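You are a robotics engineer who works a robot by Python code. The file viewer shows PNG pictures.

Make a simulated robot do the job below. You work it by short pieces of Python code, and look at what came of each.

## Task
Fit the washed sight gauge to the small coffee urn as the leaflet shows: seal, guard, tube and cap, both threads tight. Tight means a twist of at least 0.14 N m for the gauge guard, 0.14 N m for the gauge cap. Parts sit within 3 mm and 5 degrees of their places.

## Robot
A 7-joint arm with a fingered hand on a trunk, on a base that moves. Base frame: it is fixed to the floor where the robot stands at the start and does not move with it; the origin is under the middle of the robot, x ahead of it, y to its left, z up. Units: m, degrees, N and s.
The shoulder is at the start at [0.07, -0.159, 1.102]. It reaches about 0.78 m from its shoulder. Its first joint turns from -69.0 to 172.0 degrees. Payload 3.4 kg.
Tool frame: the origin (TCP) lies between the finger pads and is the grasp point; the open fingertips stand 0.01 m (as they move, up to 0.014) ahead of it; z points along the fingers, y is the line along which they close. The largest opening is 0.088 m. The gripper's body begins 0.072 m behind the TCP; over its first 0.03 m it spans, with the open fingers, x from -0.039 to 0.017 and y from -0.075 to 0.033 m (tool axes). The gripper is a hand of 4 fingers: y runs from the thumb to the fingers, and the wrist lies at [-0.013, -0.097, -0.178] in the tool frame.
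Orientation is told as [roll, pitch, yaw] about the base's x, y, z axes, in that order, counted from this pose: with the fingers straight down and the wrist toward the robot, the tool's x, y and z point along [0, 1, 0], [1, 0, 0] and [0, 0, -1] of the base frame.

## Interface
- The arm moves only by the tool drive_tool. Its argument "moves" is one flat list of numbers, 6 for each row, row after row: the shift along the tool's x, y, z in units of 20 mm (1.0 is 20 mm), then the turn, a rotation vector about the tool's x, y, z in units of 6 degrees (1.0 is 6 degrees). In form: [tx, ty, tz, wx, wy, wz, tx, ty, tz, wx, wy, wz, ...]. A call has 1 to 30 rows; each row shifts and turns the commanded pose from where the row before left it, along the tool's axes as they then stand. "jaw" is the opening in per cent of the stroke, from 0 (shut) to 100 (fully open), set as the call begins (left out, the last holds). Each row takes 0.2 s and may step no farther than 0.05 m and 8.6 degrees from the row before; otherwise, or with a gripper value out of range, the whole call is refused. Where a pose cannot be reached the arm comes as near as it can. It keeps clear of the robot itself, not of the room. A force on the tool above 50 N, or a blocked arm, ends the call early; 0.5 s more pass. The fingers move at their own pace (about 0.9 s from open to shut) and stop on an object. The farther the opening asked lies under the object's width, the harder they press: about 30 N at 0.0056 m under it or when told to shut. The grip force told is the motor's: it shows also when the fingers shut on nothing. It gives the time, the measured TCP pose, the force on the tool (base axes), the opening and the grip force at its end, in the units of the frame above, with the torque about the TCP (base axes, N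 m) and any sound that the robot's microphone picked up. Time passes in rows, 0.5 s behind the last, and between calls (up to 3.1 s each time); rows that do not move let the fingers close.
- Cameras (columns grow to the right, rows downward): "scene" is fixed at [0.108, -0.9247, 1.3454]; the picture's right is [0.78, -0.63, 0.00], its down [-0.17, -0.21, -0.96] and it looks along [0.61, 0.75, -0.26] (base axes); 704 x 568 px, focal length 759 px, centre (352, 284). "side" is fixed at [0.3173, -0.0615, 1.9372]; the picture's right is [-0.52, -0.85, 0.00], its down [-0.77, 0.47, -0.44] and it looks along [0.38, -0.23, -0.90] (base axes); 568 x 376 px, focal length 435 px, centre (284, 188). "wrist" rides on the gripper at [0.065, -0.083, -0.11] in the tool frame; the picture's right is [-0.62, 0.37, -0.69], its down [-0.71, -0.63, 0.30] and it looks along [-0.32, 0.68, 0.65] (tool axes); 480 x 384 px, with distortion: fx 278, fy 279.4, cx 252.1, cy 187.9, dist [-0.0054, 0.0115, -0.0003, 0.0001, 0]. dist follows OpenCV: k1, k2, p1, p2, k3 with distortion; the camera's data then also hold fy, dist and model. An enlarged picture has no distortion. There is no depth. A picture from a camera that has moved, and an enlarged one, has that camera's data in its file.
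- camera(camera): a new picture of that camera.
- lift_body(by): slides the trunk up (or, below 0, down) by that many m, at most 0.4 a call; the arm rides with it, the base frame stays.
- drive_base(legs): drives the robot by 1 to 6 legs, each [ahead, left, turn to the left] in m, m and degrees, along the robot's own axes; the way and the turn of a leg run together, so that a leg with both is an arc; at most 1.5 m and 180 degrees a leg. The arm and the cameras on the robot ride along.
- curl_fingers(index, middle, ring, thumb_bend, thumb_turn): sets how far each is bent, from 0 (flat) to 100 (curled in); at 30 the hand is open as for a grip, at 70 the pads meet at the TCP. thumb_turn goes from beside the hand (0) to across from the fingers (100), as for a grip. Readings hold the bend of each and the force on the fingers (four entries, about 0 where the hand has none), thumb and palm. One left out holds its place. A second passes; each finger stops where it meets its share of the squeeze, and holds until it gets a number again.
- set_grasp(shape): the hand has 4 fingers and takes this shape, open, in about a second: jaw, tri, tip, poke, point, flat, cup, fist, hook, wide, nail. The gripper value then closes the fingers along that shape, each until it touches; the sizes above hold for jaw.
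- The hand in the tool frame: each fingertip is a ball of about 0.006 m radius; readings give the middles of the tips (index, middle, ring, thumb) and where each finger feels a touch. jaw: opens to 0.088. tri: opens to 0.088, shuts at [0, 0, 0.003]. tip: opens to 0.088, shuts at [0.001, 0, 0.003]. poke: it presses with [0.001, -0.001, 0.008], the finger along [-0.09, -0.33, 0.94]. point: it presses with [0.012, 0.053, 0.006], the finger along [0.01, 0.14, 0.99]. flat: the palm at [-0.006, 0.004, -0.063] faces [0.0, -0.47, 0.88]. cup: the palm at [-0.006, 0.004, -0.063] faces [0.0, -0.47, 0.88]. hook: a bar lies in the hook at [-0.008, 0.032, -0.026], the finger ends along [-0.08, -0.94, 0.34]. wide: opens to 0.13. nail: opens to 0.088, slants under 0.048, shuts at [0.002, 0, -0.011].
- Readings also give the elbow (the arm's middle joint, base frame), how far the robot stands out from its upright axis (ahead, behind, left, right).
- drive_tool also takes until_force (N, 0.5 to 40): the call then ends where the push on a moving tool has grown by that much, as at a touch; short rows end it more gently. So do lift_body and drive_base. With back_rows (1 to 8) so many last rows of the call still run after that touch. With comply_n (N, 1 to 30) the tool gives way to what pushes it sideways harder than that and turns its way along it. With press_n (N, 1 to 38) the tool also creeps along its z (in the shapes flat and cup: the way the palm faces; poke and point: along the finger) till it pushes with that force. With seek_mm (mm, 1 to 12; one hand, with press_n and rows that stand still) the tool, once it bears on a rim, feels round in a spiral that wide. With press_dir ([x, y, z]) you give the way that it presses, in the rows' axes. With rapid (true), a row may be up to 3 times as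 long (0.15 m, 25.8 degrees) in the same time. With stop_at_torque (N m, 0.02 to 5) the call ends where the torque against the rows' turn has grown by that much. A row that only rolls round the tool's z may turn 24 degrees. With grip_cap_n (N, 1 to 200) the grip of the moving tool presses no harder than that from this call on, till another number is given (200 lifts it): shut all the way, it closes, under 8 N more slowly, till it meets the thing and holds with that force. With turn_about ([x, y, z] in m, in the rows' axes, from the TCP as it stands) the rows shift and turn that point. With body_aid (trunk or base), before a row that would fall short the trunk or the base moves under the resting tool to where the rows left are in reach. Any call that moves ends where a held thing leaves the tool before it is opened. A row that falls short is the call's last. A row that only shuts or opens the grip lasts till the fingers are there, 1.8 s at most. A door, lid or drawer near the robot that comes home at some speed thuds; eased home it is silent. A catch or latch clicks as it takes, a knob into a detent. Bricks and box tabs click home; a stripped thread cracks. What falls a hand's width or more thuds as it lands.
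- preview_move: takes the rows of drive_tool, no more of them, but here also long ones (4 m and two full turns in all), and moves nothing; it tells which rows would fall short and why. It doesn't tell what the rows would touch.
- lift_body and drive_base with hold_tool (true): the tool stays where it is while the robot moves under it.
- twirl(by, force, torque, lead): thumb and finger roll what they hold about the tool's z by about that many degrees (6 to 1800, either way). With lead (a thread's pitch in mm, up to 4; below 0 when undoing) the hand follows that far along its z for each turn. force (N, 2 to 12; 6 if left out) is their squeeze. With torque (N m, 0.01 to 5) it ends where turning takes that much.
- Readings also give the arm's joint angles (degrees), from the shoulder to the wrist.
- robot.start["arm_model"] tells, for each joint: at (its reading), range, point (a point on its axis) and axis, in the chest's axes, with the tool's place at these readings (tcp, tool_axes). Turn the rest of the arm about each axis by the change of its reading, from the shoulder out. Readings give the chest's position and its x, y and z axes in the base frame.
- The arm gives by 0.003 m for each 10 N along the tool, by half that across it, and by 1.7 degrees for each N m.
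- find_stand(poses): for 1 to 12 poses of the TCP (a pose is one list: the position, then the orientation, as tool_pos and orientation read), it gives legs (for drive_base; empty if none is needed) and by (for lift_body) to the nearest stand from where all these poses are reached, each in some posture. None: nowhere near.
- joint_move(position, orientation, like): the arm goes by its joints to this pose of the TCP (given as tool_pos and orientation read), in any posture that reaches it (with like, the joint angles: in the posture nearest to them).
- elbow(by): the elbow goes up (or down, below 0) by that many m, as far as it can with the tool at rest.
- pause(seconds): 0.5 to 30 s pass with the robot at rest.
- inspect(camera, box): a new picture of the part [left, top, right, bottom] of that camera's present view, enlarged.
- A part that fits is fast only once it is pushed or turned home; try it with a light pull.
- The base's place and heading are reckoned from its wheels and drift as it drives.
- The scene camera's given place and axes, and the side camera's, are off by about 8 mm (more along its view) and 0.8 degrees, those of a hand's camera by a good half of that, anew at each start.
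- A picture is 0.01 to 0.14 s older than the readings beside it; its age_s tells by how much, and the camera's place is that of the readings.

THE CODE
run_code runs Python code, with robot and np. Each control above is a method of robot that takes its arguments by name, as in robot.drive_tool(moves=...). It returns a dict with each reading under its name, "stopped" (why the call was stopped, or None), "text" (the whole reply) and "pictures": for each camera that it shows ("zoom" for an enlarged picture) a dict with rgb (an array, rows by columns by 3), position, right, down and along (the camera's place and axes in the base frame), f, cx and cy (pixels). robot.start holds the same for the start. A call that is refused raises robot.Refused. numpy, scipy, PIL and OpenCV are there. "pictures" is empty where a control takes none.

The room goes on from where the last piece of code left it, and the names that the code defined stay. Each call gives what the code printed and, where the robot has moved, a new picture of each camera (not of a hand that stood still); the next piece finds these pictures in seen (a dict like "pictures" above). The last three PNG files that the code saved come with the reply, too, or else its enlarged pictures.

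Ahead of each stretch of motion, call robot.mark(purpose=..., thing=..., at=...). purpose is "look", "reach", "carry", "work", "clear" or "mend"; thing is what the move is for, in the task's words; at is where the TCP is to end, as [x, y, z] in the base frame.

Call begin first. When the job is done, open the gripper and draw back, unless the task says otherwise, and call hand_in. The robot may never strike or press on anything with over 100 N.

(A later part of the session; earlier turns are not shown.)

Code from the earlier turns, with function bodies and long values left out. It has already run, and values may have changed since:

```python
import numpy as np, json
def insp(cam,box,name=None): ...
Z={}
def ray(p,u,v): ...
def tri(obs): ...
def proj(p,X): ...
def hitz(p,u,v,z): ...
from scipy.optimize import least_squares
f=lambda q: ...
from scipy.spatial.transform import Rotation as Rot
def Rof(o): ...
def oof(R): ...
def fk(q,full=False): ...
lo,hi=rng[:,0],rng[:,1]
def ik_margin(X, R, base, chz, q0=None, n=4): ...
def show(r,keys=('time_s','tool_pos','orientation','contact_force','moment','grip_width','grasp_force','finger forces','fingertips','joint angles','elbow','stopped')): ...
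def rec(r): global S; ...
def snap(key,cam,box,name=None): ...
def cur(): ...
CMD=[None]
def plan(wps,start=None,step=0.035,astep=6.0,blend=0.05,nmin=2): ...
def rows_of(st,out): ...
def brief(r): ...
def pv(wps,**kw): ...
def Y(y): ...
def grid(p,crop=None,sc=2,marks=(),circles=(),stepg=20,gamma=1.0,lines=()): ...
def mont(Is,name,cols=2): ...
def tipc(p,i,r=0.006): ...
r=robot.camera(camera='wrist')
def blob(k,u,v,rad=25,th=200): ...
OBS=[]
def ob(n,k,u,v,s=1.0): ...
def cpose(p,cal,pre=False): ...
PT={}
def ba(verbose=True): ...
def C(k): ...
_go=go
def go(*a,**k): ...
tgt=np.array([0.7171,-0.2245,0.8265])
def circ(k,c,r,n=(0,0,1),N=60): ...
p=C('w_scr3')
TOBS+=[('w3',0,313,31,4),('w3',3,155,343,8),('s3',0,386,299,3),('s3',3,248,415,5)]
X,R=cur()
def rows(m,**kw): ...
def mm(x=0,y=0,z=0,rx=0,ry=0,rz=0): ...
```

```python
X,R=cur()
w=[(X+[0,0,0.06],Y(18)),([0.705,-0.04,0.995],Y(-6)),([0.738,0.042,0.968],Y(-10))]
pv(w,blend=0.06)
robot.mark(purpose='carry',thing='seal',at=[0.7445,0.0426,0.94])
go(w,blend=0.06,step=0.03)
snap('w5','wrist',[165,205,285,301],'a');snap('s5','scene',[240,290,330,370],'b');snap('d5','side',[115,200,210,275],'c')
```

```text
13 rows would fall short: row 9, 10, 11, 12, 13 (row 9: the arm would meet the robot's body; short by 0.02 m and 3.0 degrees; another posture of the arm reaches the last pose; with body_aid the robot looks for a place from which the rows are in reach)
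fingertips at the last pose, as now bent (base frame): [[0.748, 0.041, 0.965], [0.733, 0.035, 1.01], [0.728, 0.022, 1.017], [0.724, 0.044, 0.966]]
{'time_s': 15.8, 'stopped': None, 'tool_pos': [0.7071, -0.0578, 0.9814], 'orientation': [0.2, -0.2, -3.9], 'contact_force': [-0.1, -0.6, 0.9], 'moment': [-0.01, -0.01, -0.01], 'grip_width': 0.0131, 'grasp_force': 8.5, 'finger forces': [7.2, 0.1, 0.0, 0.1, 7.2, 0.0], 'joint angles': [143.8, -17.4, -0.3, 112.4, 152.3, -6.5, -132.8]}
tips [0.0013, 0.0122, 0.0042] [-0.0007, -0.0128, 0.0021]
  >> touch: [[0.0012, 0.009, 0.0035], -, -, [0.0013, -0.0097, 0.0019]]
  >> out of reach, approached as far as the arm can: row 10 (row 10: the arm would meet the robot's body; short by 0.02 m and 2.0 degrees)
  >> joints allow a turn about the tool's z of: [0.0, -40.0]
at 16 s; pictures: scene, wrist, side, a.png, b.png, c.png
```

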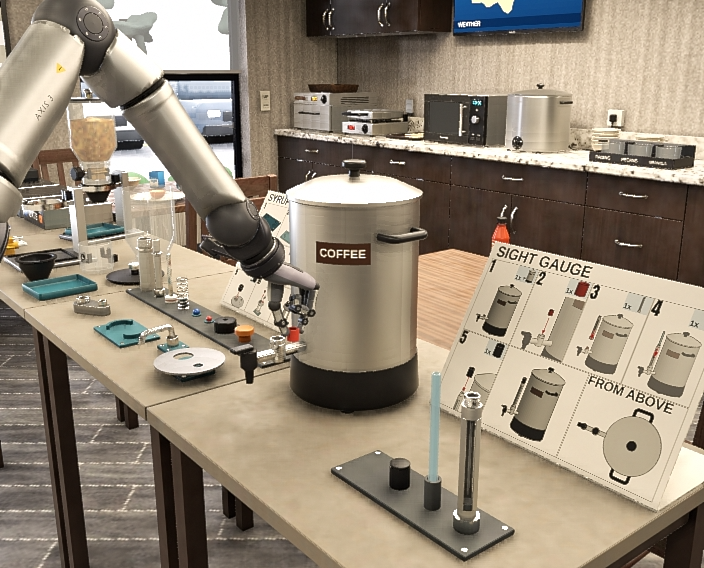

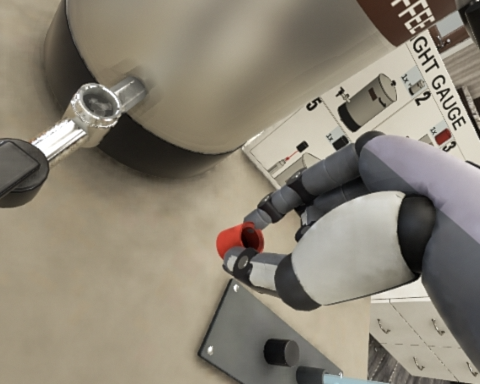

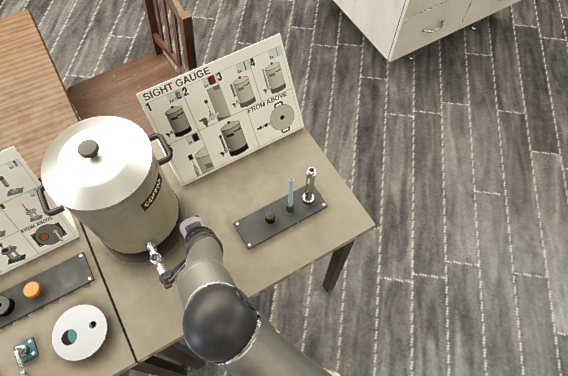

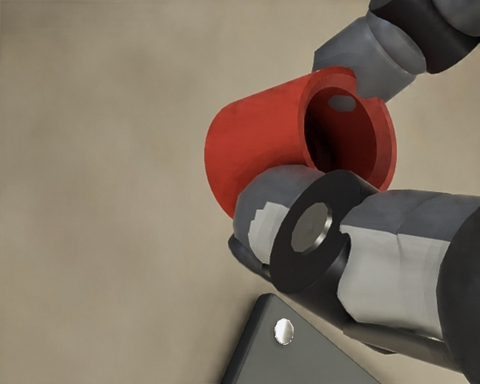

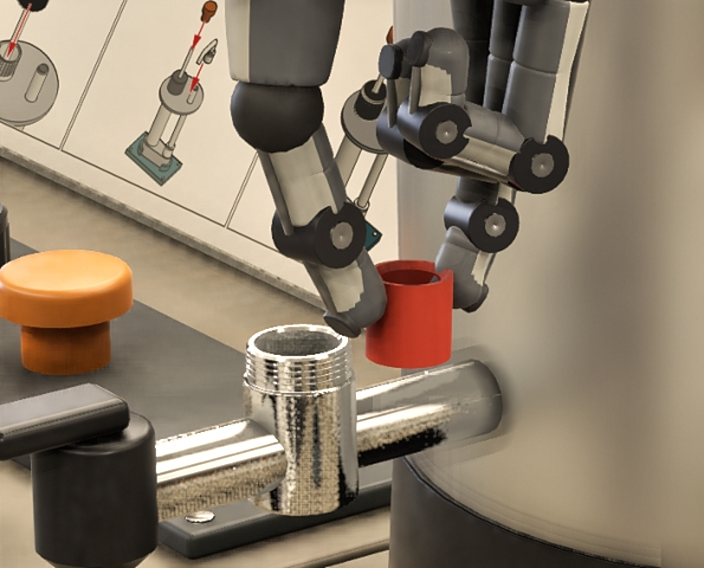

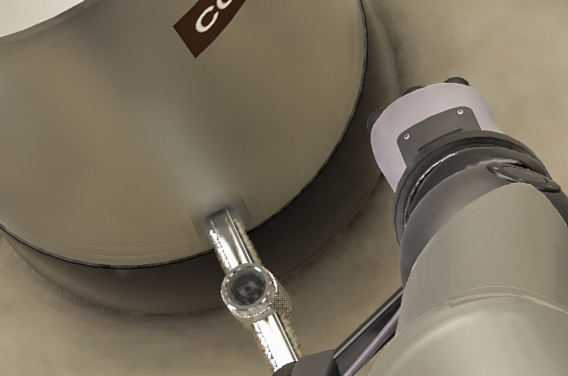

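```python
snap('w_sock5','wrist',[60,70,140,134])
u=proj(C('w_sock5'),PT['socket']);print(u)
grid(Z['w_sock5'],sc=2,stepg=40,gamma=1,marks=[u],lines=[circ('w_sock5',PT['socket'],.0117)]).save('a.png')
print(S['elbow'],S['chest position'],S['chest axes'])
def chest(): return np.array(S['chest position']),np.array(S['chest axes']).T
def family(X,R,q0,fix=2,vals=range(-60,100,10)):
    c,A=chest();Xc=A.T@(np.array(X)-c);Rc=A.T@R;out=[]
    def solve(q,v):
        def f(q):
            x,r=fk(q);return np.r_[(x-Xc)*1000,Rot.from_matrix(r@Rc.T).as_rotvec()*300,q[fix]-v]
        s=least_squares(f,q,max_nfev=80);return s.x,np.linalg.norm(s.fun)
    vals=sorted(vals);q=np.array(q0,float)
    for seq in ([v for v in vals if v>=q0[fix]],[v for v in vals if v<q0[fix]][::-1]):
        q=np.array(q0,float)
        for v in seq:
            for vv in np.linspace(q[fix],v,4)[1:]: q,e=solve(q,vv)
            out.append((v,q.copy(),e,A@fk(q,True)[2][3]+c))
    for v,q,e,el in sorted(out,key=lambda t:t[0]): print('  ',q.round(0),'err',round(e,1),'margin',round(np.minimum(q-lo,hi-q).min()),'elbow',el.round(3))
X,R=cur();family(X,R,S['joint angles'],vals=range(-10,100,10))
```

```text
[253.738  196.1378]
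[0.4311, -0.0332, 1.3892] [0.1791, 0.0382, 1.1901] [[1.0, -0.0014, -0.0007], [0.0014, 1.0, 0.0009], [0.0007, -0.0009, 1.0]]
   [143. -31. -10. 112. 115. -18. -85.] err 0.0 margin -8 elbow [0.418 0.022 1.365]
   [ 144.  -17.    0.  112.  155.   -6. -136.] err 0.0 margin 6 elbow [ 0.43 -0.04  1.39]
   [ 143.   -1.   10.  112.  240.  -13. -233.] err 0.0 margin -76 elbow [ 0.441 -0.112  1.395]
   [ 139.   14.   20.  112.  248.  -27. -252.] err 0.0 margin -84 elbow [ 0.45  -0.178  1.378]
   [ 133.   26.   30.  112.  246.  -38. -261.] err 0.0 margin -89 elbow [ 0.455 -0.228  1.348]
   [ 126.   34.   40.  112.  244.  -47. -267.] err 0.0 margin -95 elbow [ 0.457 -0.261  1.315]
   [ 118.   40.   50.  112.  241.  -54. -272.] err 0.0 margin -100 elbow [ 0.458 -0.284  1.283]
   [ 110.   44.   60.  112.  238.  -60. -276.] err 0.0 margin -104 elbow [ 0.457 -0.298  1.253]
   [ 102.   47.   70.  112.  236.  -66. -280.] err 0.0 margin -108 elbow [ 0.456 -0.306  1.225]
   [  94.   49.   80.  112.  233.  -70. -284.] err 0.0 margin -112 elbow [ 0.454 -0.311  1.198]
   [  85.   49.   90.  112.  230.  -74. -287.] err 0.0 margin -115 elbow [ 0.452 -0.312  1.173]
at 16 s; pictures: a.png
```

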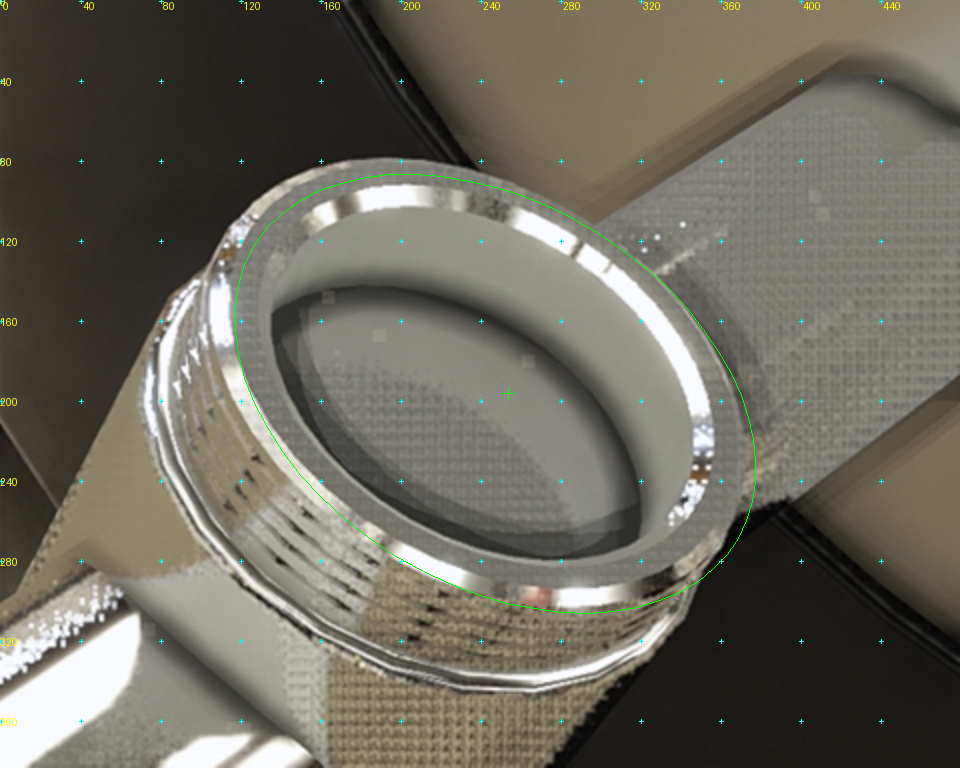

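```python
ob('socket','w_sock5',242,189,2)
ba()
G=np.array([0.725,0.035,0.975]);
family(G,Y(-10),[120,5,37,93,72,32,-87],vals=range(20,90,10))
URN=PT['socket'][:2]+[0.156,-0.004]
HP=np.array([[0,0,0.018],[0,.02,.003],[.02,.03,-.06],[-.039,.035,-.035],[0,.035,-.03],[-.039,.033,-.08],[.017,.033,-.08],[0.08,-.09,-.11],[0,-.025,0.005]])
def jpath(qa,qb,n=11):
    c,A=chest()
    for s in np.linspace(0,1,n):
        q=np.array(qa)*(1-s)+np.array(qb)*s;x,r=fk(q);x=A@x+c;r=A@r
        pts=x+HP@r.T
        print('  ',x.round(3),oof(r).round(0),'urn clear',(np.linalg.norm(pts[:,:2]-URN,axis=1).min()-.113).round(3),'low',pts[:,2].min().round(3))
def ikq(X,R,q0,v,fix=2):
    c,A=chest();Xc=A.T@(np.array(X)-c);Rc=A.T@R
    def f(q):
        x,r=fk(q);return np.r_[(x-Xc)*1000,Rot.from_matrix(r@Rc.T).as_rotvec()*300,q[fix]-v]
    return least_squares(f,np.array(q0,float)).x
for v in (35,45):
    qb=ikq(G,Y(-10),[120,5,37,93,72,32,-87],v);print(qb.round(0));jpath(S['joint angles'],qb)
```

```text
scene [  2.4  -2.3 -12.6] [-0.38  0.2   0.  ]
side [-4.3  3.6 -9.7] [ 0.47  0.08 -0.16]
wrist [-5.2  2.   6.4] [0.09 0.08 0.15]
base [-3.5 -1.6  1.5] []
cap [ 0.7315 -0.2672  0.8425] [0.6 0.5 0.6]
guard [ 0.7271 -0.3915  0.9856] [1.  0.5 0.8]
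screw1 [ 0.7675 -0.1812  0.8096] [0.6 0.4 0.6]
screw2 [ 0.6954 -0.1801  0.8097] [0.5 0.4 0.6]
screw3 [ 0.6914 -0.4223  0.8099] [1.  0.6 1.1]
screw4 [ 0.7632 -0.4236  0.8102] [1.3 0.7 1.2]
seal [ 0.7179 -0.225   0.827 ] [0.5 0.3 0.5]
socket [0.7445 0.0435 0.9307] [1.1 0.7 1.2]
tube [ 0.7285 -0.3317  0.993 ] [0.8 0.5 0.7]
big res [(('guard', 'w_tray'), [2.6, -1.1]), (('w_th1', 3), [1.7, 0.2]), (('s_tip2', 3), [-1.8, -0.8])]
   [137. -12.  20. 100.  96.  23. -73.] err 0.0 margin 11 elbow [ 0.454 -0.054  1.371]
   [132.   0.  30. 100.  85.  36. -73.] err 0.0 margin 23 elbow [ 0.475 -0.107  1.357]
   [125.  10.  40. 100.  77.  47. -75.] err 0.0 margin 33 elbow [ 0.49  -0.15   1.331]
   [117.  17.  50. 100.  70.  57. -79.] err 0.0 margin 40 elbow [ 0.501 -0.181  1.299]
   [109.  22.  60. 100.  64.  65. -83.] err 0.0 margin 44 elbow [ 0.506 -0.203  1.266]
   [101.  26.  70. 100.  59.  72. -87.] err 0.0 margin 43 elbow [ 0.509 -0.218  1.232]
   [ 93.  28.  80. 100.  53.  78. -91.] err 0.0 margin 37 elbow [ 0.509 -0.226  1.198]
[128.   5.  35. 100.  80.  42. -74.]
   [ 0.707 -0.057  0.98 ] [-0. -0. -4.] urn clear 0.067 low 0.962
   [ 0.693 -0.041  0.964] [ 0.  5. -3.] urn clear 0.067 low 0.946
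   [ 0.681 -0.027  0.952] [ 0.  9. -3.] urn clear 0.068 low 0.934
   [ 0.672 -0.015  0.944] [ 0. 12. -2.] urn clear 0.07 low 0.927
   [ 0.668 -0.005  0.94 ] [-1. 14. -2.] urn clear 0.071 low 0.922
   [0.667 0.003 0.938] [-1. 14. -3.] urn clear 0.069 low 0.921
   [0.671 0.011 0.939] [-2. 13. -3.] urn clear 0.065 low 0.922
   [0.679 0.018 0.943] [-3. 11. -4.] urn clear 0.059 low 0.926
   [0.691 0.024 0.95 ] [-2.  9. -6.] urn clear 0.05 low 0.933
   [0.707 0.03  0.961] [-2.  5. -8.] urn clear 0.039 low 0.943
   [0.725 0.035 0.975] [  0.   0. -10.] urn clear 0.027 low 0.957
[121.  14.  45. 100.  73.  52. -77.]
   [ 0.707 -0.057  0.98 ] [-0. -0. -4.] urn clear 0.067 low 0.962
   [ 0.686 -0.037  0.957] [ 0.  7. -2.] urn clear 0.07 low 0.939
   [ 0.669 -0.02   0.941] [ 0. 12. -1.] urn clear 0.075 low 0.923
   [ 0.656 -0.006  0.931] [-0. 16. -0.] urn clear 0.081 low 0.914
   [0.649 0.006 0.925] [-1. 18.  0.] urn clear 0.084 low 0.908
   [0.647 0.015 0.924] [-2. 18.  0.] urn clear 0.084 low 0.907
   [0.653 0.023 0.926] [-3. 17. -0.] urn clear 0.08 low 0.909
   [0.664 0.03  0.932] [-3. 15. -1.] urn clear 0.072 low 0.915
   [0.68  0.034 0.942] [-3. 11. -3.] urn clear 0.06 low 0.925
   [0.701 0.036 0.956] [-2.  6. -6.] urn clear 0.045 low 0.938
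   [0.725 0.035 0.975] [  0.   0. -10.] urn clear 0.027 low 0.957
at 16 s; pictures: none, as the robot has not moved
```

```python
for G,v in (([0.733,0.02,1.02],40),([0.735,0.015,1.01],35)):
    qb=ikq(G,Y(-10),[120,5,37,93,72,32,-87],v);print(qb.round(0));jpath(S['joint angles'],qb)
```

```text
[131.  13.  40. 100.  85.  47. -84.]
   [ 0.707 -0.057  0.98 ] [-0. -0. -4.] urn clear 0.067 low 0.962
   [ 0.692 -0.04   0.965] [ 1.  5. -3.] urn clear 0.067 low 0.948
   [ 0.68  -0.024  0.956] [ 1.  9. -2.] urn clear 0.068 low 0.939
   [ 0.672 -0.012  0.952] [ 1. 12. -1.] urn clear 0.07 low 0.934
   [ 0.668 -0.001  0.951] [ 0. 14. -1.] urn clear 0.07 low 0.934
   [0.668 0.007 0.954] [-0. 14. -1.] urn clear 0.068 low 0.936
   [0.674 0.014 0.96 ] [-1. 14. -2.] urn clear 0.063 low 0.943
   [0.683 0.019 0.97 ] [-2. 12. -3.] urn clear 0.055 low 0.952
   [0.697 0.022 0.983] [-2.  9. -5.] urn clear 0.045 low 0.965
   [0.713 0.022 0.999] [-1.  5. -7.] urn clear 0.033 low 0.982
   [0.733 0.02  1.02 ] [ -0.   0. -10.] urn clear 0.019 low 1.002
[132.  10.  35. 100.  86.  42. -83.]
   [ 0.707 -0.057  0.98 ] [-0. -0. -4.] urn clear 0.067 low 0.962
   [ 0.695 -0.042  0.968] [ 1.  5. -3.] urn clear 0.066 low 0.95
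   [ 0.685 -0.028  0.959] [ 1.  8. -2.] urn clear 0.066 low 0.942
   [ 0.678 -0.017  0.955] [ 1. 11. -2.] urn clear 0.066 low 0.937
   [ 0.675 -0.008  0.954] [ 0. 12. -2.] urn clear 0.065 low 0.936
   [ 0.676 -0.     0.956] [-0. 13. -2.] urn clear 0.062 low 0.938
   [0.681 0.006 0.961] [-1. 12. -3.] urn clear 0.057 low 0.943
   [0.69  0.01  0.968] [-1. 11. -4.] urn clear 0.05 low 0.95
   [0.702 0.014 0.979] [-1.  8. -5.] urn clear 0.041 low 0.961
   [0.717 0.015 0.993] [-1.  4. -7.] urn clear 0.03 low 0.975
   [0.735 0.015 1.01 ] [ -0.   0. -10.] urn clear 0.018 low 0.992
at 16 s; pictures: none, as the robot has not moved
```

```python
robot.mark(purpose='carry',thing='seal',at=[0.7445,0.0435,0.945])
r=rec(robot.joint_move(position=[0.735,0.015,1.01],orientation=[0,0,-10],like=[float(v) for v in qb]));brief(r)
def go(wps,step=0.035,astep=6.0,blend=0.05,nmin=2,hold=0,check=True,**kw):
    st,out=plan(wps,cur(),step,astep,blend,nmin)
    m=rows_of(st,out)+[0.]*6*hold
    if check:
        t=robot.preview_move(moves=m)['text']
        if 'every row is in reach' not in t: raise RuntimeError('not moved: '+t)
    r=rec(robot.drive_tool(moves=m,**kw));brief(r);return r
pv([([0.743,0.0435,0.985],Y(-10)),([0.743,0.0435,0.96],Y(-10))])
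snap('w6','wrist',[165,205,285,301],'a');snap('s6','scene',[240,270,330,370],'b')
```

```text
Traceback (most recent call last):
  File "code22", line 2, in <module>
    r=rec(robot.joint_move(position=[0.735,0.015,1.01],orientation=[0,0,-10],like=[float(v) for v in qb]));brief(r)
          ~~~~~~~~~~~~~~~~^^^^^^^^^^^^^^^^^^^^^^^^^^^^^^^^^^^^^^^^^^^^^^^^^^^^^^^^^^^^^^^^^^^^^^^^^^^^^^^
Refused: it found no way there; nothing moved
at 16 s; pictures: scene, wrist, side
```

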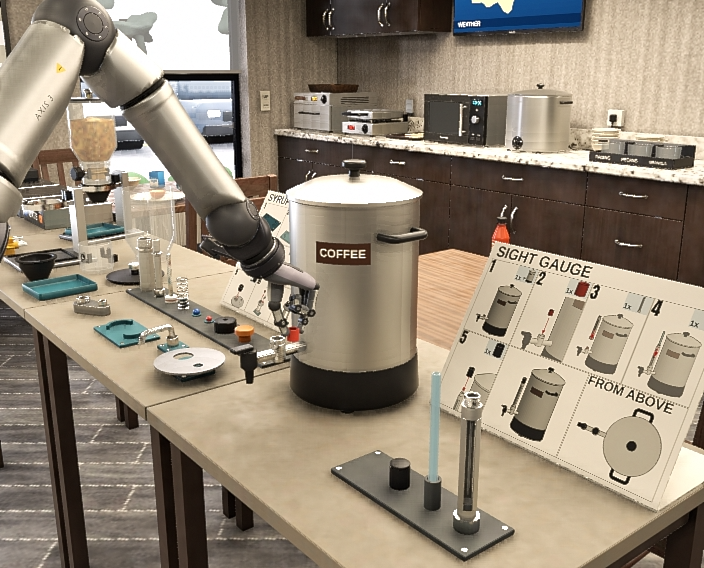

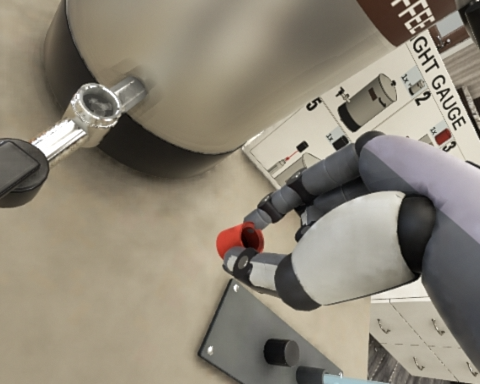

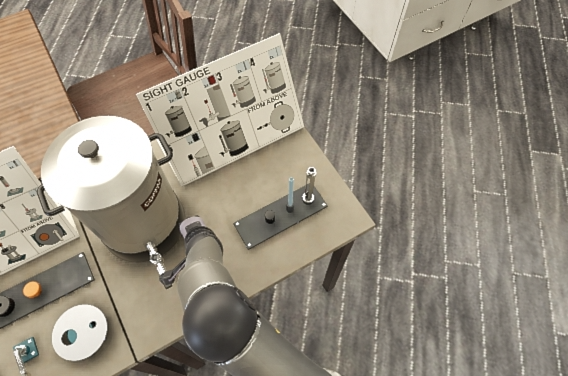

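```python
cands=[([0.715,0.0,1.02],35),([0.705,-0.02,1.02],30),([0.69,-0.04,1.02],30)]
for G,v in cands:
    qb=ikq(G,Y(-10),[120,5,37,93,72,32,-87],v);print(qb.round(0));jpath(S['joint angles'],qb,7)
for yaw in (-30,-20,10,25):
    print(yaw);pv([([0.735,0.04,0.985],Y(yaw))])
```

```text
[136.  14.  35. 106.  84.  43. -81.]
   [ 0.707 -0.057  0.98 ] [-0. -0. -4.] urn clear 0.067 low 0.962
   [ 0.683 -0.036  0.962] [ 1.  8. -3.] urn clear 0.072 low 0.944
   [ 0.667 -0.021  0.956] [ 1. 12. -3.] urn clear 0.076 low 0.939
   [ 0.663 -0.011  0.959] [-0. 14. -3.] urn clear 0.076 low 0.942
   [ 0.67  -0.004  0.97 ] [-1. 12. -4.] urn clear 0.069 low 0.953
   [ 0.688 -0.     0.99 ] [-2.  7. -6.] urn clear 0.056 low 0.972
   [ 0.715 -0.     1.02 ] [  0.   0. -10.] urn clear 0.04 low 1.002
[140.  14.  30. 110.  83.  38. -79.]
   [ 0.707 -0.057  0.98 ] [-0. -0. -4.] urn clear 0.067 low 0.962
   [ 0.684 -0.042  0.966] [ 1.  7. -4.] urn clear 0.074 low 0.948
   [ 0.668 -0.032  0.962] [ 1. 11. -4.] urn clear 0.08 low 0.944
   [ 0.662 -0.026  0.965] [-0. 13. -4.] urn clear 0.081 low 0.947
   [ 0.667 -0.022  0.975] [-1. 11. -6.] urn clear 0.077 low 0.958
   [ 0.682 -0.02   0.993] [-1.  7. -7.] urn clear 0.067 low 0.975
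   [ 0.705 -0.02   1.02 ] [  0.   0. -10.] urn clear 0.054 low 1.002
[142.  19.  30. 116.  78.  41. -78.]
   [ 0.707 -0.057  0.98 ] [-0. -0. -4.] urn clear 0.067 low 0.962
   [ 0.678 -0.047  0.965] [ 1.  8. -4.] urn clear 0.079 low 0.947
   [ 0.658 -0.04   0.96 ] [ 1. 13. -4.] urn clear 0.09 low 0.942
   [ 0.649 -0.037  0.963] [-0. 15. -5.] urn clear 0.095 low 0.946
   [ 0.652 -0.037  0.974] [-2. 13. -6.] urn clear 0.093 low 0.956
   [ 0.667 -0.038  0.992] [-2.  8. -7.] urn clear 0.086 low 0.974
   [ 0.69 -0.04  1.02] [  0.   0. -10.] urn clear 0.075 low 1.002
-30
7 rows would fall short: row 1, 2, 3, 4, 5, 6, 7 (row 1: the arm would meet the robot's body; short by 0.006 m and 2.0 degrees; another posture of the arm reaches the last pose; with body_aid the robot looks for a place from which the rows are in reach)
fingertips at the last pose, as now bent (base frame): [[0.747, 0.034, 0.979], [0.731, 0.035, 1.032], [0.722, 0.023, 1.038], [0.725, 0.046, 0.981]]
-20
5 rows would fall short: row 1, 2, 3, 4, 5 (row 1: the arm would meet the robot's body; short by 0.01 m and 2.0 degrees; another posture of the arm reaches the last pose; with body_aid the robot looks for a place from which the rows are in reach)
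fingertips at the last pose, as now bent (base frame): [[0.748, 0.036, 0.979], [0.732, 0.034, 1.032], [0.725, 0.021, 1.038], [0.724, 0.044, 0.981]]
10
5 rows every row is in reach
fingertips at the last pose, as now bent (base frame): [[0.748, 0.043, 0.979], [0.736, 0.033, 1.032], [0.736, 0.018, 1.038], [0.724, 0.037, 0.981]]
25
7 rows every row is in reach
fingertips at the last pose, as now bent (base frame): [[0.747, 0.046, 0.979], [0.738, 0.033, 1.032], [0.742, 0.019, 1.038], [0.725, 0.034, 0.981]]
at 16 s; pictures: scene, wrist, side
```

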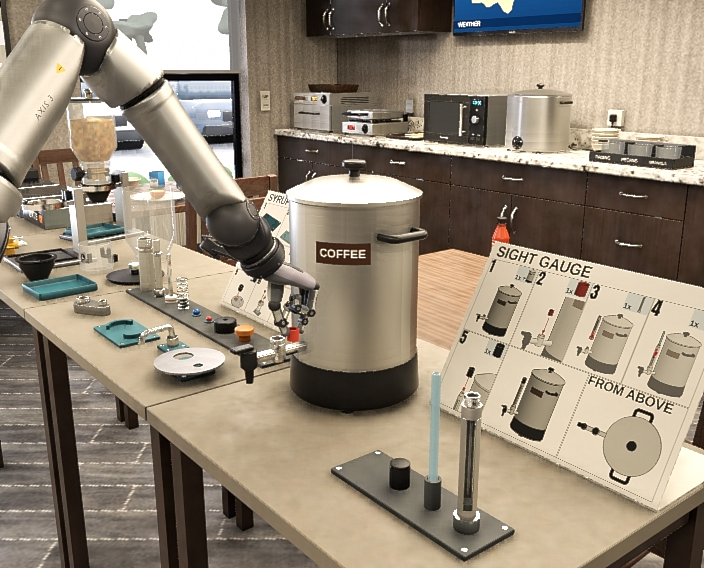

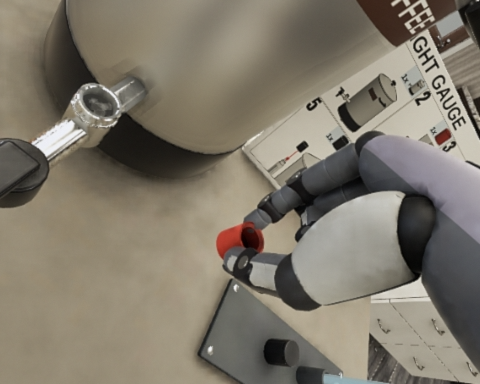

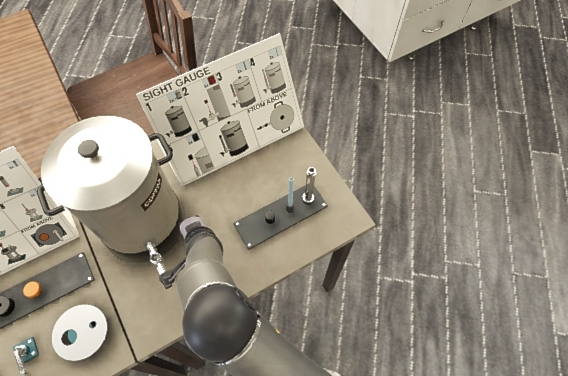

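```python
for G,yaw in (([0.72,-0.01,0.983],3),([0.735,0.04,0.985],10),([0.7445,0.0435,0.945],0)):
    print(G,yaw);family(G,Y(yaw),[120,5,37,93,72,32,-87],vals=range(0,60,10))
for yaw in (5,0,-10):
    print(yaw);pv([([0.735,0.03,0.985],Y(10)),([0.742,0.0435,0.968],Y(yaw)),([0.7445,0.0435,0.94],Y(yaw))],step=0.02,blend=0.01)
```

```text
[0.72, -0.01, 0.983] 3
   [143. -24.  -0. 107. -70.   9.  91.] err 0.0 margin -1 elbow [ 0.426 -0.004  1.376]
   [142. -10.  10. 107.  64.   6. -54.] err 0.0 margin 13 elbow [ 0.442 -0.067  1.388]
   [138.   4.  20. 107.  75.  19. -77.] err 0.0 margin 27 elbow [ 0.457 -0.13   1.38 ]
   [132.  16.  30. 107.  73.  31. -85.] err 0.0 margin 37 elbow [ 0.467 -0.182  1.356]
   [126.  25.  40. 107.  69.  41. -91.] err 0.0 margin 37 elbow [ 0.474 -0.22   1.325]
   [118.  31.  50. 107.  65.  49. -95.] err 0.0 margin 37 elbow [ 0.478 -0.246  1.293]
[0.735, 0.04, 0.985] 10
   [ 141.  -30.   -0.   99.  269.   12. -247.] err 0.0 margin -105 elbow [0.424 0.02  1.36 ]
   [ 140.  -17.   10.   99.  172.    1. -162.] err 0.0 margin -8 elbow [ 0.443 -0.032  1.375]
   [136.  -5.  20.  99.  91.  13. -91.] err 0.0 margin 18 elbow [ 0.461 -0.087  1.372]
   [131.   6.  30.  99.  82.  25. -93.] err 0.0 margin 29 elbow [ 0.476 -0.137  1.355]
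   [125.  15.  40.  99.  76.  35. -97.] err 0.0 margin 38 elbow [ 0.487 -0.176  1.329]
   [ 118.   22.   50.   99.   71.   44. -101.] err 0.0 margin 45 elbow [ 0.494 -0.204  1.298]
[0.7445, 0.0435, 0.945] 0
   [ 133.  -32.   -0.   94.  252.    4. -220.] err 0.0 margin -88 elbow [0.442 0.028 1.333]
   [132. -20.  10.  94.  94.   8. -74.] err 0.0 margin 3 elbow [ 0.462 -0.019  1.345]
   [129.  -8.  20.  94.  84.  20. -74.] err 0.0 margin 15 elbow [ 0.48  -0.069  1.342]
   [124.   2.  30.  94.  77.  31. -79.] err 0.0 margin 25 elbow [ 0.495 -0.115  1.327]
   [118.  11.  40.  94.  71.  40. -84.] err 0.0 margin 34 elbow [ 0.505 -0.153  1.302]
   [111.  17.  50.  94.  66.  49. -88.] err 0.0 margin 40 elbow [ 0.511 -0.182  1.272]
5
10 rows would fall short: row 7 (row 7: the arm would meet the robot's body; short by 0.007 m and 1.0 degrees; another posture of the arm reaches the last pose; with body_aid the robot looks for a place from which the rows are in reach)
fingertips at the last pose, as now bent (base frame): [[0.758, 0.045, 0.933], [0.744, 0.036, 0.986], [0.744, 0.022, 0.992], [0.733, 0.042, 0.935]]
0
10 rows would fall short: row 7 (row 7: the arm would meet the robot's body; short by 0.011 m and 5.0 degrees; another posture of the arm reaches the last pose; with body_aid the robot looks for a place from which the rows are in reach)
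fingertips at the last pose, as now bent (base frame): [[0.758, 0.044, 0.934], [0.744, 0.036, 0.987], [0.742, 0.022, 0.993], [0.733, 0.043, 0.936]]
-10
12 rows would fall short: row 7 (row 7: the arm would meet the robot's body; short by 0.005 m and 3.0 degrees; another posture of the arm reaches the last pose; with body_aid the robot looks for a place from which the rows are in reach)
fingertips at the last pose, as now bent (base frame): [[0.758, 0.042, 0.934], [0.743, 0.036, 0.987], [0.738, 0.023, 0.993], [0.733, 0.045, 0.936]]
at 16 s; pictures: scene, wrist, side
```

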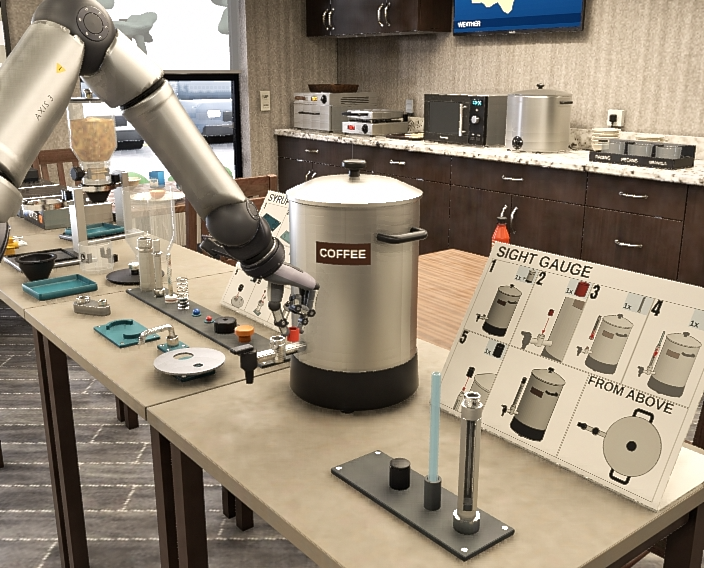

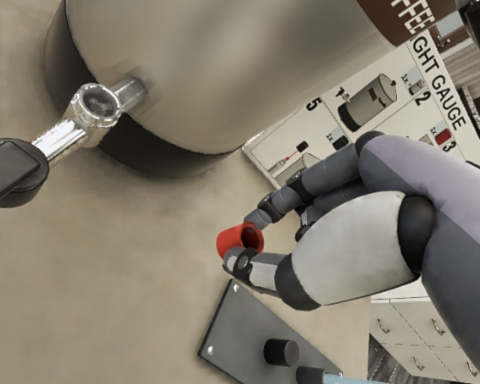

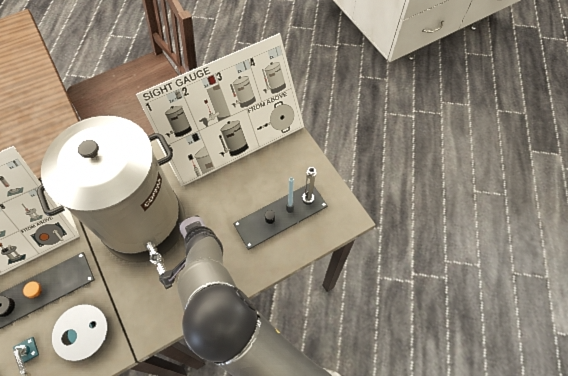

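```python
def go(wps,step=0.035,astep=6.0,blend=0.05,nmin=2,hold=0,check=True,**kw):
    st,out=plan(wps,cur(),step,astep,blend,nmin)
    m=rows_of(st,out)+[0.]*6*hold
    if check:
        t=robot.preview_move(moves=m)['text']
        if 'every row is in reach' not in t: raise RuntimeError('not moved: '+t)
    r=rec(robot.drive_tool(moves=m,**kw));brief(r);return r
robot.mark(purpose='carry',thing='seal',at=[0.7445,0.0435,0.945])
go([([0.73,0.015,0.982],Y(12))],step=0.025,grip_cap_n=5)
print(S['elbow']);X,R=cur();family(X,R,S['joint angles'],vals=range(0,60,10))
```

```text
{'time_s': 17.3, 'stopped': None, 'tool_pos': [0.7322, 0.0137, 0.9798], 'orientation': [-0.1, 0.1, 11.9], 'contact_force': [0.1, -0.1, 0.5], 'moment': [0.02, -0.01, 0.01], 'grip_width': 0.013, 'grasp_force': 5.0, 'finger forces': [4.7, 0.0, 0.0, 0.1, 4.7, 0.1], 'joint angles': [139.1, -12.3, 8.9, 101.8, 140.7, -1.3, -136.5]}
tips [-0.0005, 0.0124, 0.0033] [0.0006, -0.014, 0.0024]
  >> touch: [[0.0, 0.0083, 0.0029], -, -, [0.0007, -0.0092, 0.0025]]
  >> joints allow a turn about the tool's z of: [0.0, -30.0]
[0.447, -0.0565, 1.3775]
   [140. -24.  -0. 102. 100. -12. -86.] err 0.0 margin -1 elbow [ 0.435 -0.005  1.368]
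   [ 139.  -11.   10.  102.  206.   -1. -203.] err 0.0 margin -42 elbow [ 0.451 -0.062  1.378]
   [ 135.    2.   20.  102.  260.  -13. -268.] err 0.0 margin -96 elbow [ 0.465 -0.119  1.371]
   [ 130.   13.   30.  102.  257.  -24. -275.] err 0.0 margin -103 elbow [ 0.476 -0.167  1.35 ]
   [ 124.   21.   40.  102.  253.  -34. -281.] err 0.0 margin -109 elbow [ 0.483 -0.204  1.322]
   [ 117.   28.   50.  102.  249.  -42. -285.] err 0.0 margin -113 elbow [ 0.487 -0.23   1.291]
at 17 s; pictures: scene, wrist, side
```

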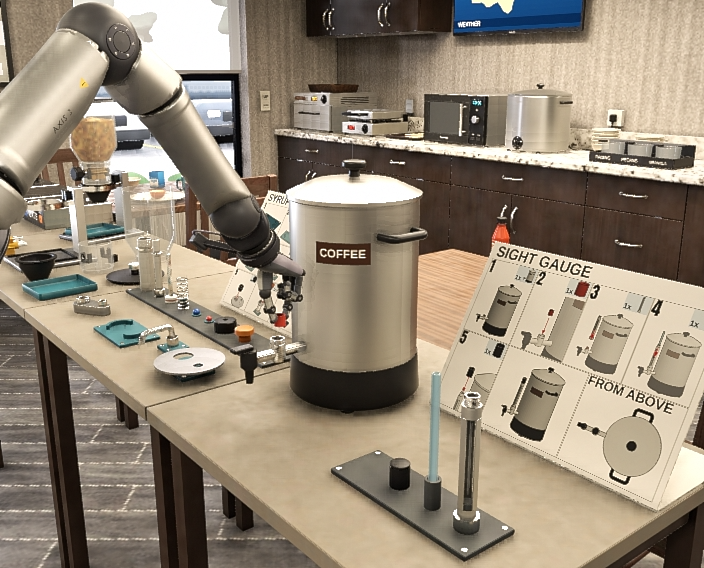

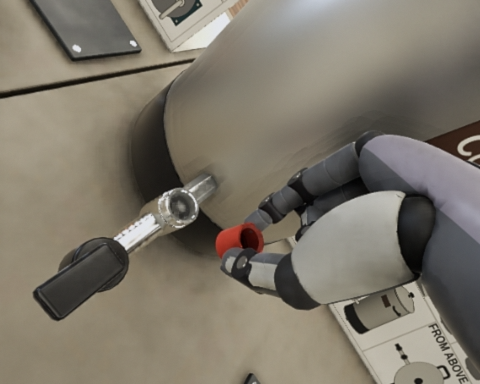

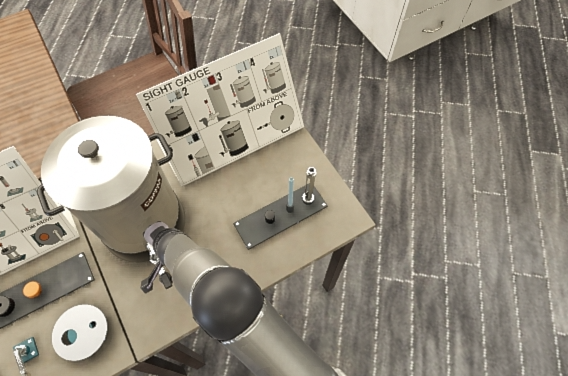

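```python
snap('w_sock6','wrist',[140,175,220,239]);snap('w_seal6','wrist',[200,208,280,272])
r=rec(robot.elbow(by=-0.07));brief(r);print(r['elbow'])
u=proj(C('w_sock6'),PT['socket']);print(u)
grid(Z['w_sock6'],sc=2,stepg=40,gamma=1,marks=[u],lines=[circ('w_sock6',PT['socket'],.0117)]).save('a.png')
```

```text
{'time_s': 17.8, 'stopped': None, 'tool_pos': [0.7322, 0.0139, 0.9798], 'orientation': [0.0, 0.1, 11.9], 'contact_force': [0.2, -0.8, -0.6], 'moment': [0.02, 0.03, -0.01], 'grip_width': 0.013, 'grasp_force': 4.9, 'finger forces': [4.7, 0.0, 0.0, 0.0, 4.6, 0.1], 'joint angles': [139.0, -12.3, 8.9, 101.8, 140.7, -1.4, -136.6]}
tips [-0.0005, 0.0124, 0.0033] [0.0006, -0.014, 0.0024]
  >> touch: [[0.0001, 0.0078, 0.0033], -, -, [0.0006, -0.0083, 0.0028]]
  >> out of reach, approached as far as the arm can: row 1
[0.4465, -0.0554, 1.3767]
[251.2704 188.9227]
at 18 s; pictures: scene, wrist, side, a.png
```

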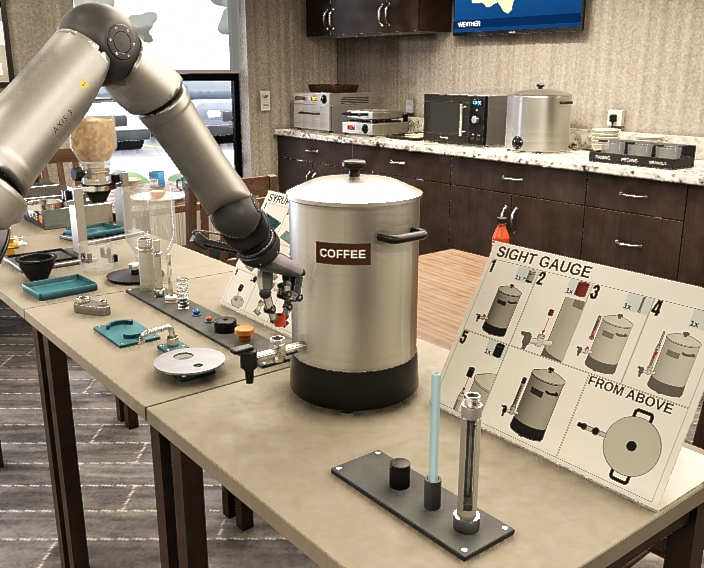

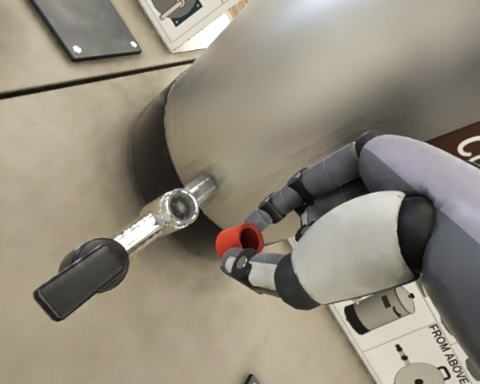

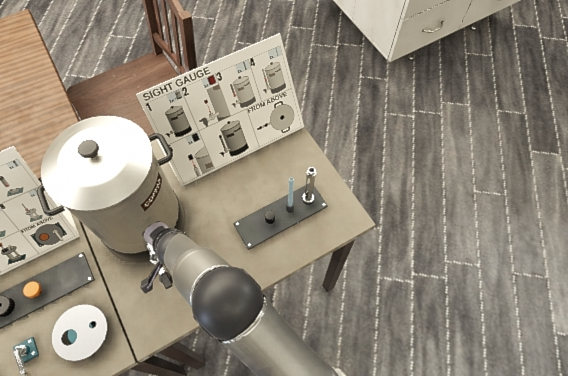

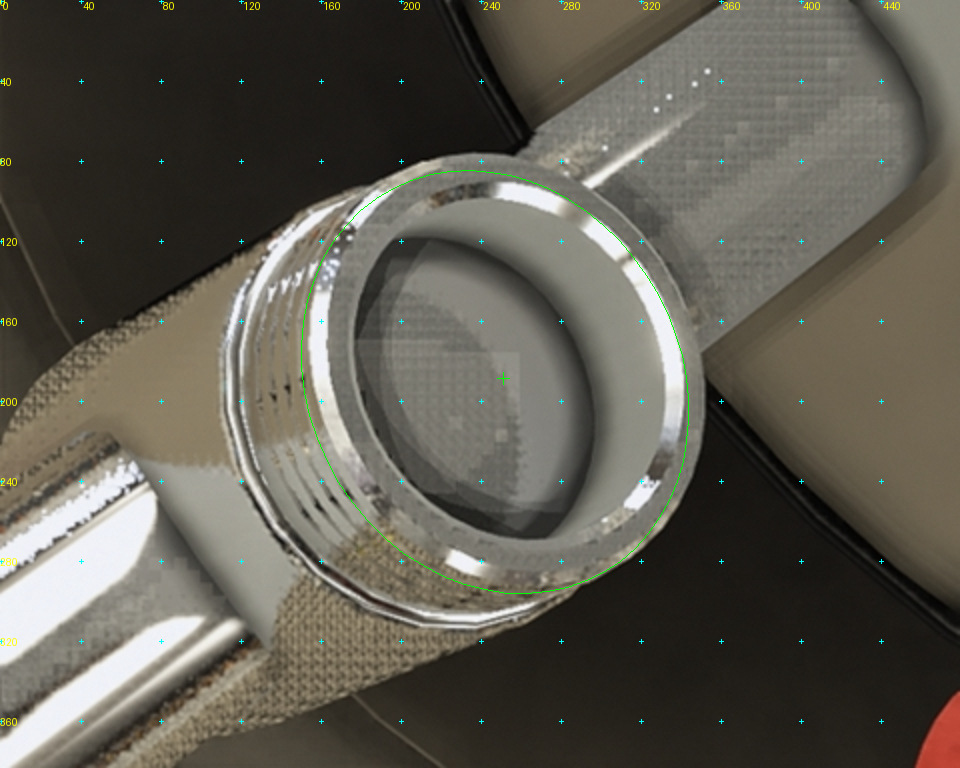

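```python
def ok(wps,**kw):
    st,out=plan(wps,cur(),**kw);t=robot.preview_move(moves=rows_of(st,out))['text'];return len(out),t.split('\n')[0][:130]
for yaw in (12,5,0,-10,-20):
  for pit in (0,-4):
    print(yaw,pit,ok([([0.738,0.03,0.972],Rof([0,pit,(12+yaw)/2])),([0.744,0.0435,0.96],Y(yaw)),([0.7445,0.0435,0.94],Y(yaw))],step=0.012,astep=3,blend=0.01))
for G,v in (([0.735,0.04,0.995],30),([0.735,0.035,0.99],25)):
    qb=ikq(G,Y(-8),[120,5,37,93,72,32,-87],v);print(qb.round(0));jpath(S['joint angles'],qb,7)
```

```text
12 0 (7, "would fall short: row 5 (row 5: the arm would meet the robot's body; short by 0.009 m and 0.0 degrees; another posture of the arm ")
12 -4 (7, 'every row is in reach')
5 0 (7, "would fall short: row 3, 4, 5, 6, 7 (row 3: the arm would meet the robot's body; short by 0.009 m and 2.0 degrees; another posture")
5 -4 (8, "would fall short: row 2, 3 (row 2: the arm would meet the robot's body; short by 0.003 m and 1.0 degrees; another posture of the a")
0 0 (8, "would fall short: row 3, 4, 5, 6, 7 (row 3: the arm would meet the robot's body; short by 0.008 m and 2.0 degrees; another posture")
0 -4 (9, "would fall short: row 3, 4, 5, 6, 7, 8, 9 (row 3: the arm would meet the robot's body; short by 0.008 m and 3.0 degrees; another p")
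-10 0 (11, "would fall short: row 3, 4, 5, 6, 7, 8, 9, 10, 11 (row 3: the arm would meet the robot's body; short by 0.004 m and 2.0 degrees; a")
-10 -4 (12, "would fall short: row 3, 4, 5, 6, 7, 8, 9, 10, 11, 12 (row 3: the arm would meet the robot's body; short by 0.005 m and 3.0 degree")
-20 0 (15, "would fall short: row 4, 5, 6, 7, 8, 9, 10, 11, 12, 13, 14, 15 (row 4: the arm would meet the robot's body; short by 0.003 m and 3")
-20 -4 (15, "would fall short: row 3, 4, 5, 6, 7, 8, 9, 10, 11, 12, 13, 14, 15 (row 3: the arm would meet the robot's body; short by 0.004 m an")
[133.   0.  30.  97.  91.  35. -81.]
   [0.732 0.014 0.979] [-0.  0. 12.] urn clear 0.023 low 0.961
   [0.72  0.022 0.971] [ 1.  4. 10.] urn clear 0.032 low 0.953
   [0.712 0.028 0.968] [1. 7. 7.] urn clear 0.036 low 0.95
   [0.71  0.032 0.969] [0. 8. 4.] urn clear 0.036 low 0.951
   [0.713 0.035 0.973] [-1.  7.  0.] urn clear 0.033 low 0.955
   [0.722 0.038 0.982] [-1.  4. -4.] urn clear 0.027 low 0.964
   [0.735 0.04  0.995] [ 0.  0. -8.] urn clear 0.018 low 0.977
[135.  -4.  25.  98.  94.  29. -80.]
   [0.732 0.014 0.979] [-0.  0. 12.] urn clear 0.023 low 0.961
   [0.723 0.02  0.973] [1. 3. 9.] urn clear 0.029 low 0.955
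   [0.717 0.025 0.971] [1. 5. 7.] urn clear 0.033 low 0.953
   [0.715 0.028 0.971] [0. 6. 3.] urn clear 0.032 low 0.953
   [0.718 0.03  0.974] [-0.  5. -0.] urn clear 0.029 low 0.956
   [0.725 0.032 0.98 ] [-1.  3. -4.] urn clear 0.024 low 0.962
   [0.735 0.035 0.99 ] [ 0.  0. -8.] urn clear 0.018 low 0.972
at 18 s; pictures: scene, wrist, side
```

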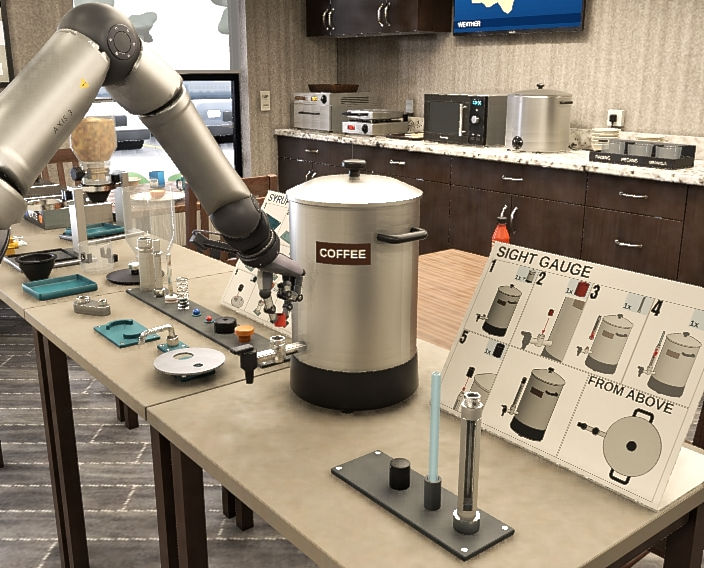

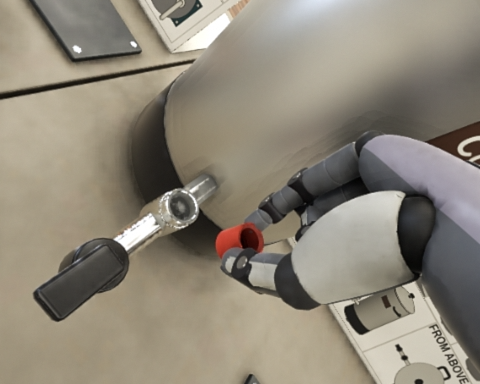

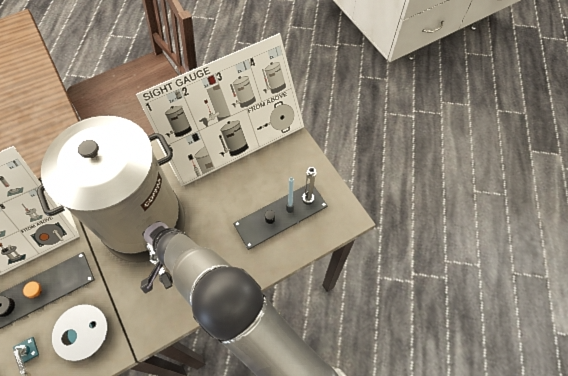

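```python
robot.mark(purpose='carry',thing='seal',at=[0.7445,0.0435,0.945])
for G,v in (([0.735,0.035,0.995],30),([0.72,0.025,0.995],28),([0.705,0.01,1.0],25)):
    qb=ikq(G,Y(-8),[120,5,37,93,72,32,-87],v)
    try:
        r=rec(robot.joint_move(position=G,orientation=[0,0,-8],like=[float(x) for x in qb]));brief(r);print(G,r['elbow']);break
    except robot.Refused as e: print(G,'refused',e)
```

```text
[0.735, 0.035, 0.995] refused it found no way there; nothing moved
[0.72, 0.025, 0.995] refused it found no way there; nothing moved
[0.705, 0.01, 1.0] refused it found no way there; nothing moved
at 18 s; pictures: scene, wrist, side
```

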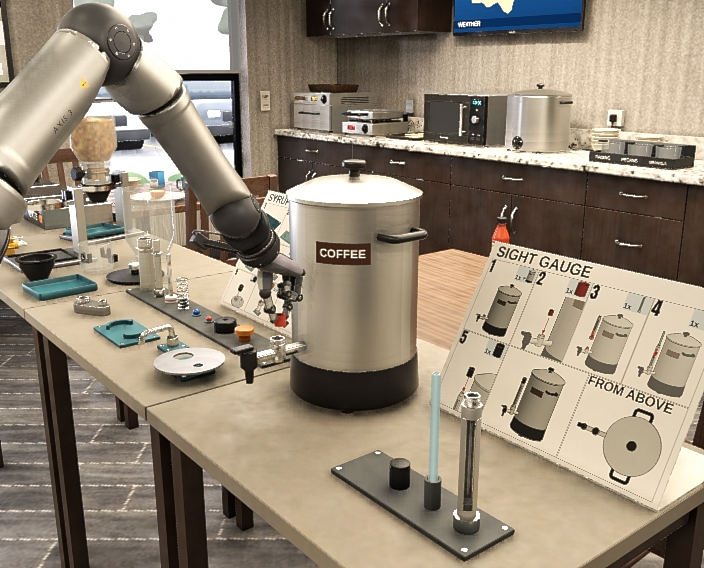

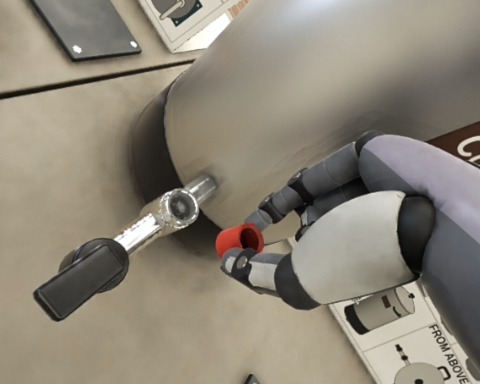

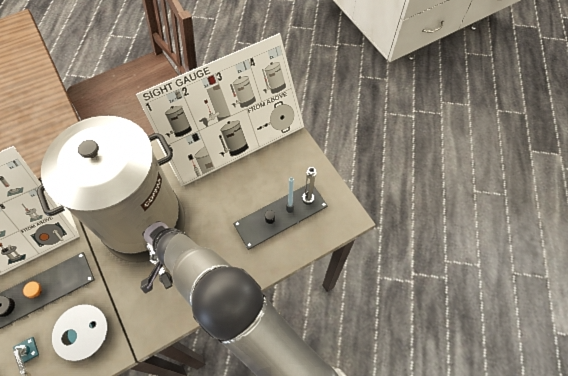

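```python
def cfit(k,pts,z):
    p=C(k);Q=np.array([hitz(p,u,v,z)[:2] for u,v in pts])
    s=least_squares(lambda c:np.linalg.norm(Q-c[:2],axis=1)-c[2],np.r_[Q.mean(0),.01])
    c=np.r_[s.x[:2],z];return c,s.x[2],proj(p,c),np.abs(s.fun).max()
a6=cfit('w_sock6',[(235,77),(352,195),(268,286),(163,170),(180,113),(315,107),(330,260),(205,259)],PT['socket'][2]);print(a6)
a5=cfit('w_sock5',[(198,78),(117,160),(371,225),(295,293),(300,111),(175,253),(140,100),(352,273)],PT['socket'][2]);print(a5)
OBS[:]=[o for o in OBS if not(o[0]=='socket' and o[1]=='w_sock5')]
ob('socket','w_sock5',*a5[2],2);ob('socket','w_sock6',*a6[2],2)
ba()
snap('s6','scene',[245,285,320,370]);snap('w_seal6','wrist',[200,208,280,272])
X,R=cur();st=X+R@[0.0005,-0.0007,-0.0016];sb=st+R@[0,0,0.018]
grid(Z['w_seal6'],sc=2,stepg=40,lines=[circ('w_seal6',st,.0088),circ('w_seal6',sb,.0088)]).save('a.png')
grid(Z['s6'],sc=1.8,stepg=40,lines=[circ('s6',st,.0088),circ('s6',sb,.0088),circ('s6',PT['socket'],.0113)]).save('b.png')
```

```text
(array([0.7463, 0.0436, 0.9307]), np.float64(0.011614790659733674), array([262.163 , 179.8001]), np.float64(0.0001744384338816709))
(array([0.7455, 0.0434, 0.9307]), np.float64(0.011517982331924031), array([250.4013, 186.2023]), np.float64(0.00016099132165530404))
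scene [  1.4  -1.9 -12.5] [-0.36  0.32  0.18]
side [ -4.9   1.7 -10.3] [0.38 0.15 0.02]
wrist [-5.   1.7  6.2] [-0.03  0.02  0.31]
base [-3.3 -0.8  0.8] []
cap [ 0.7313 -0.2672  0.8424] [0.6 0.5 0.6]
guard [ 0.7266 -0.3919  0.9853] [0.9 0.5 0.8]
screw1 [ 0.7676 -0.1813  0.8096] [0.6 0.4 0.6]
screw2 [ 0.6955 -0.18    0.8098] [0.5 0.4 0.6]
screw3 [ 0.6905 -0.4221  0.8098] [0.9 0.6 1.1]
screw4 [ 0.7624 -0.4236  0.8099] [1.2 0.7 1.1]
seal [ 0.7178 -0.2249  0.827 ] [0.5 0.3 0.5]
socket [0.7458 0.0436 0.9309] [0.9 0.5 1.1]
tube [ 0.7283 -0.332   0.9928] [0.8 0.5 0.7]
big res [(('guard', 'w_tray'), [2.6, -1.1]), (('w_th1', 3), [1.8, 0.1]), (('s_tip2', 3), [-1.8, -0.8])]
at 18 s; pictures: a.png, b.png
```

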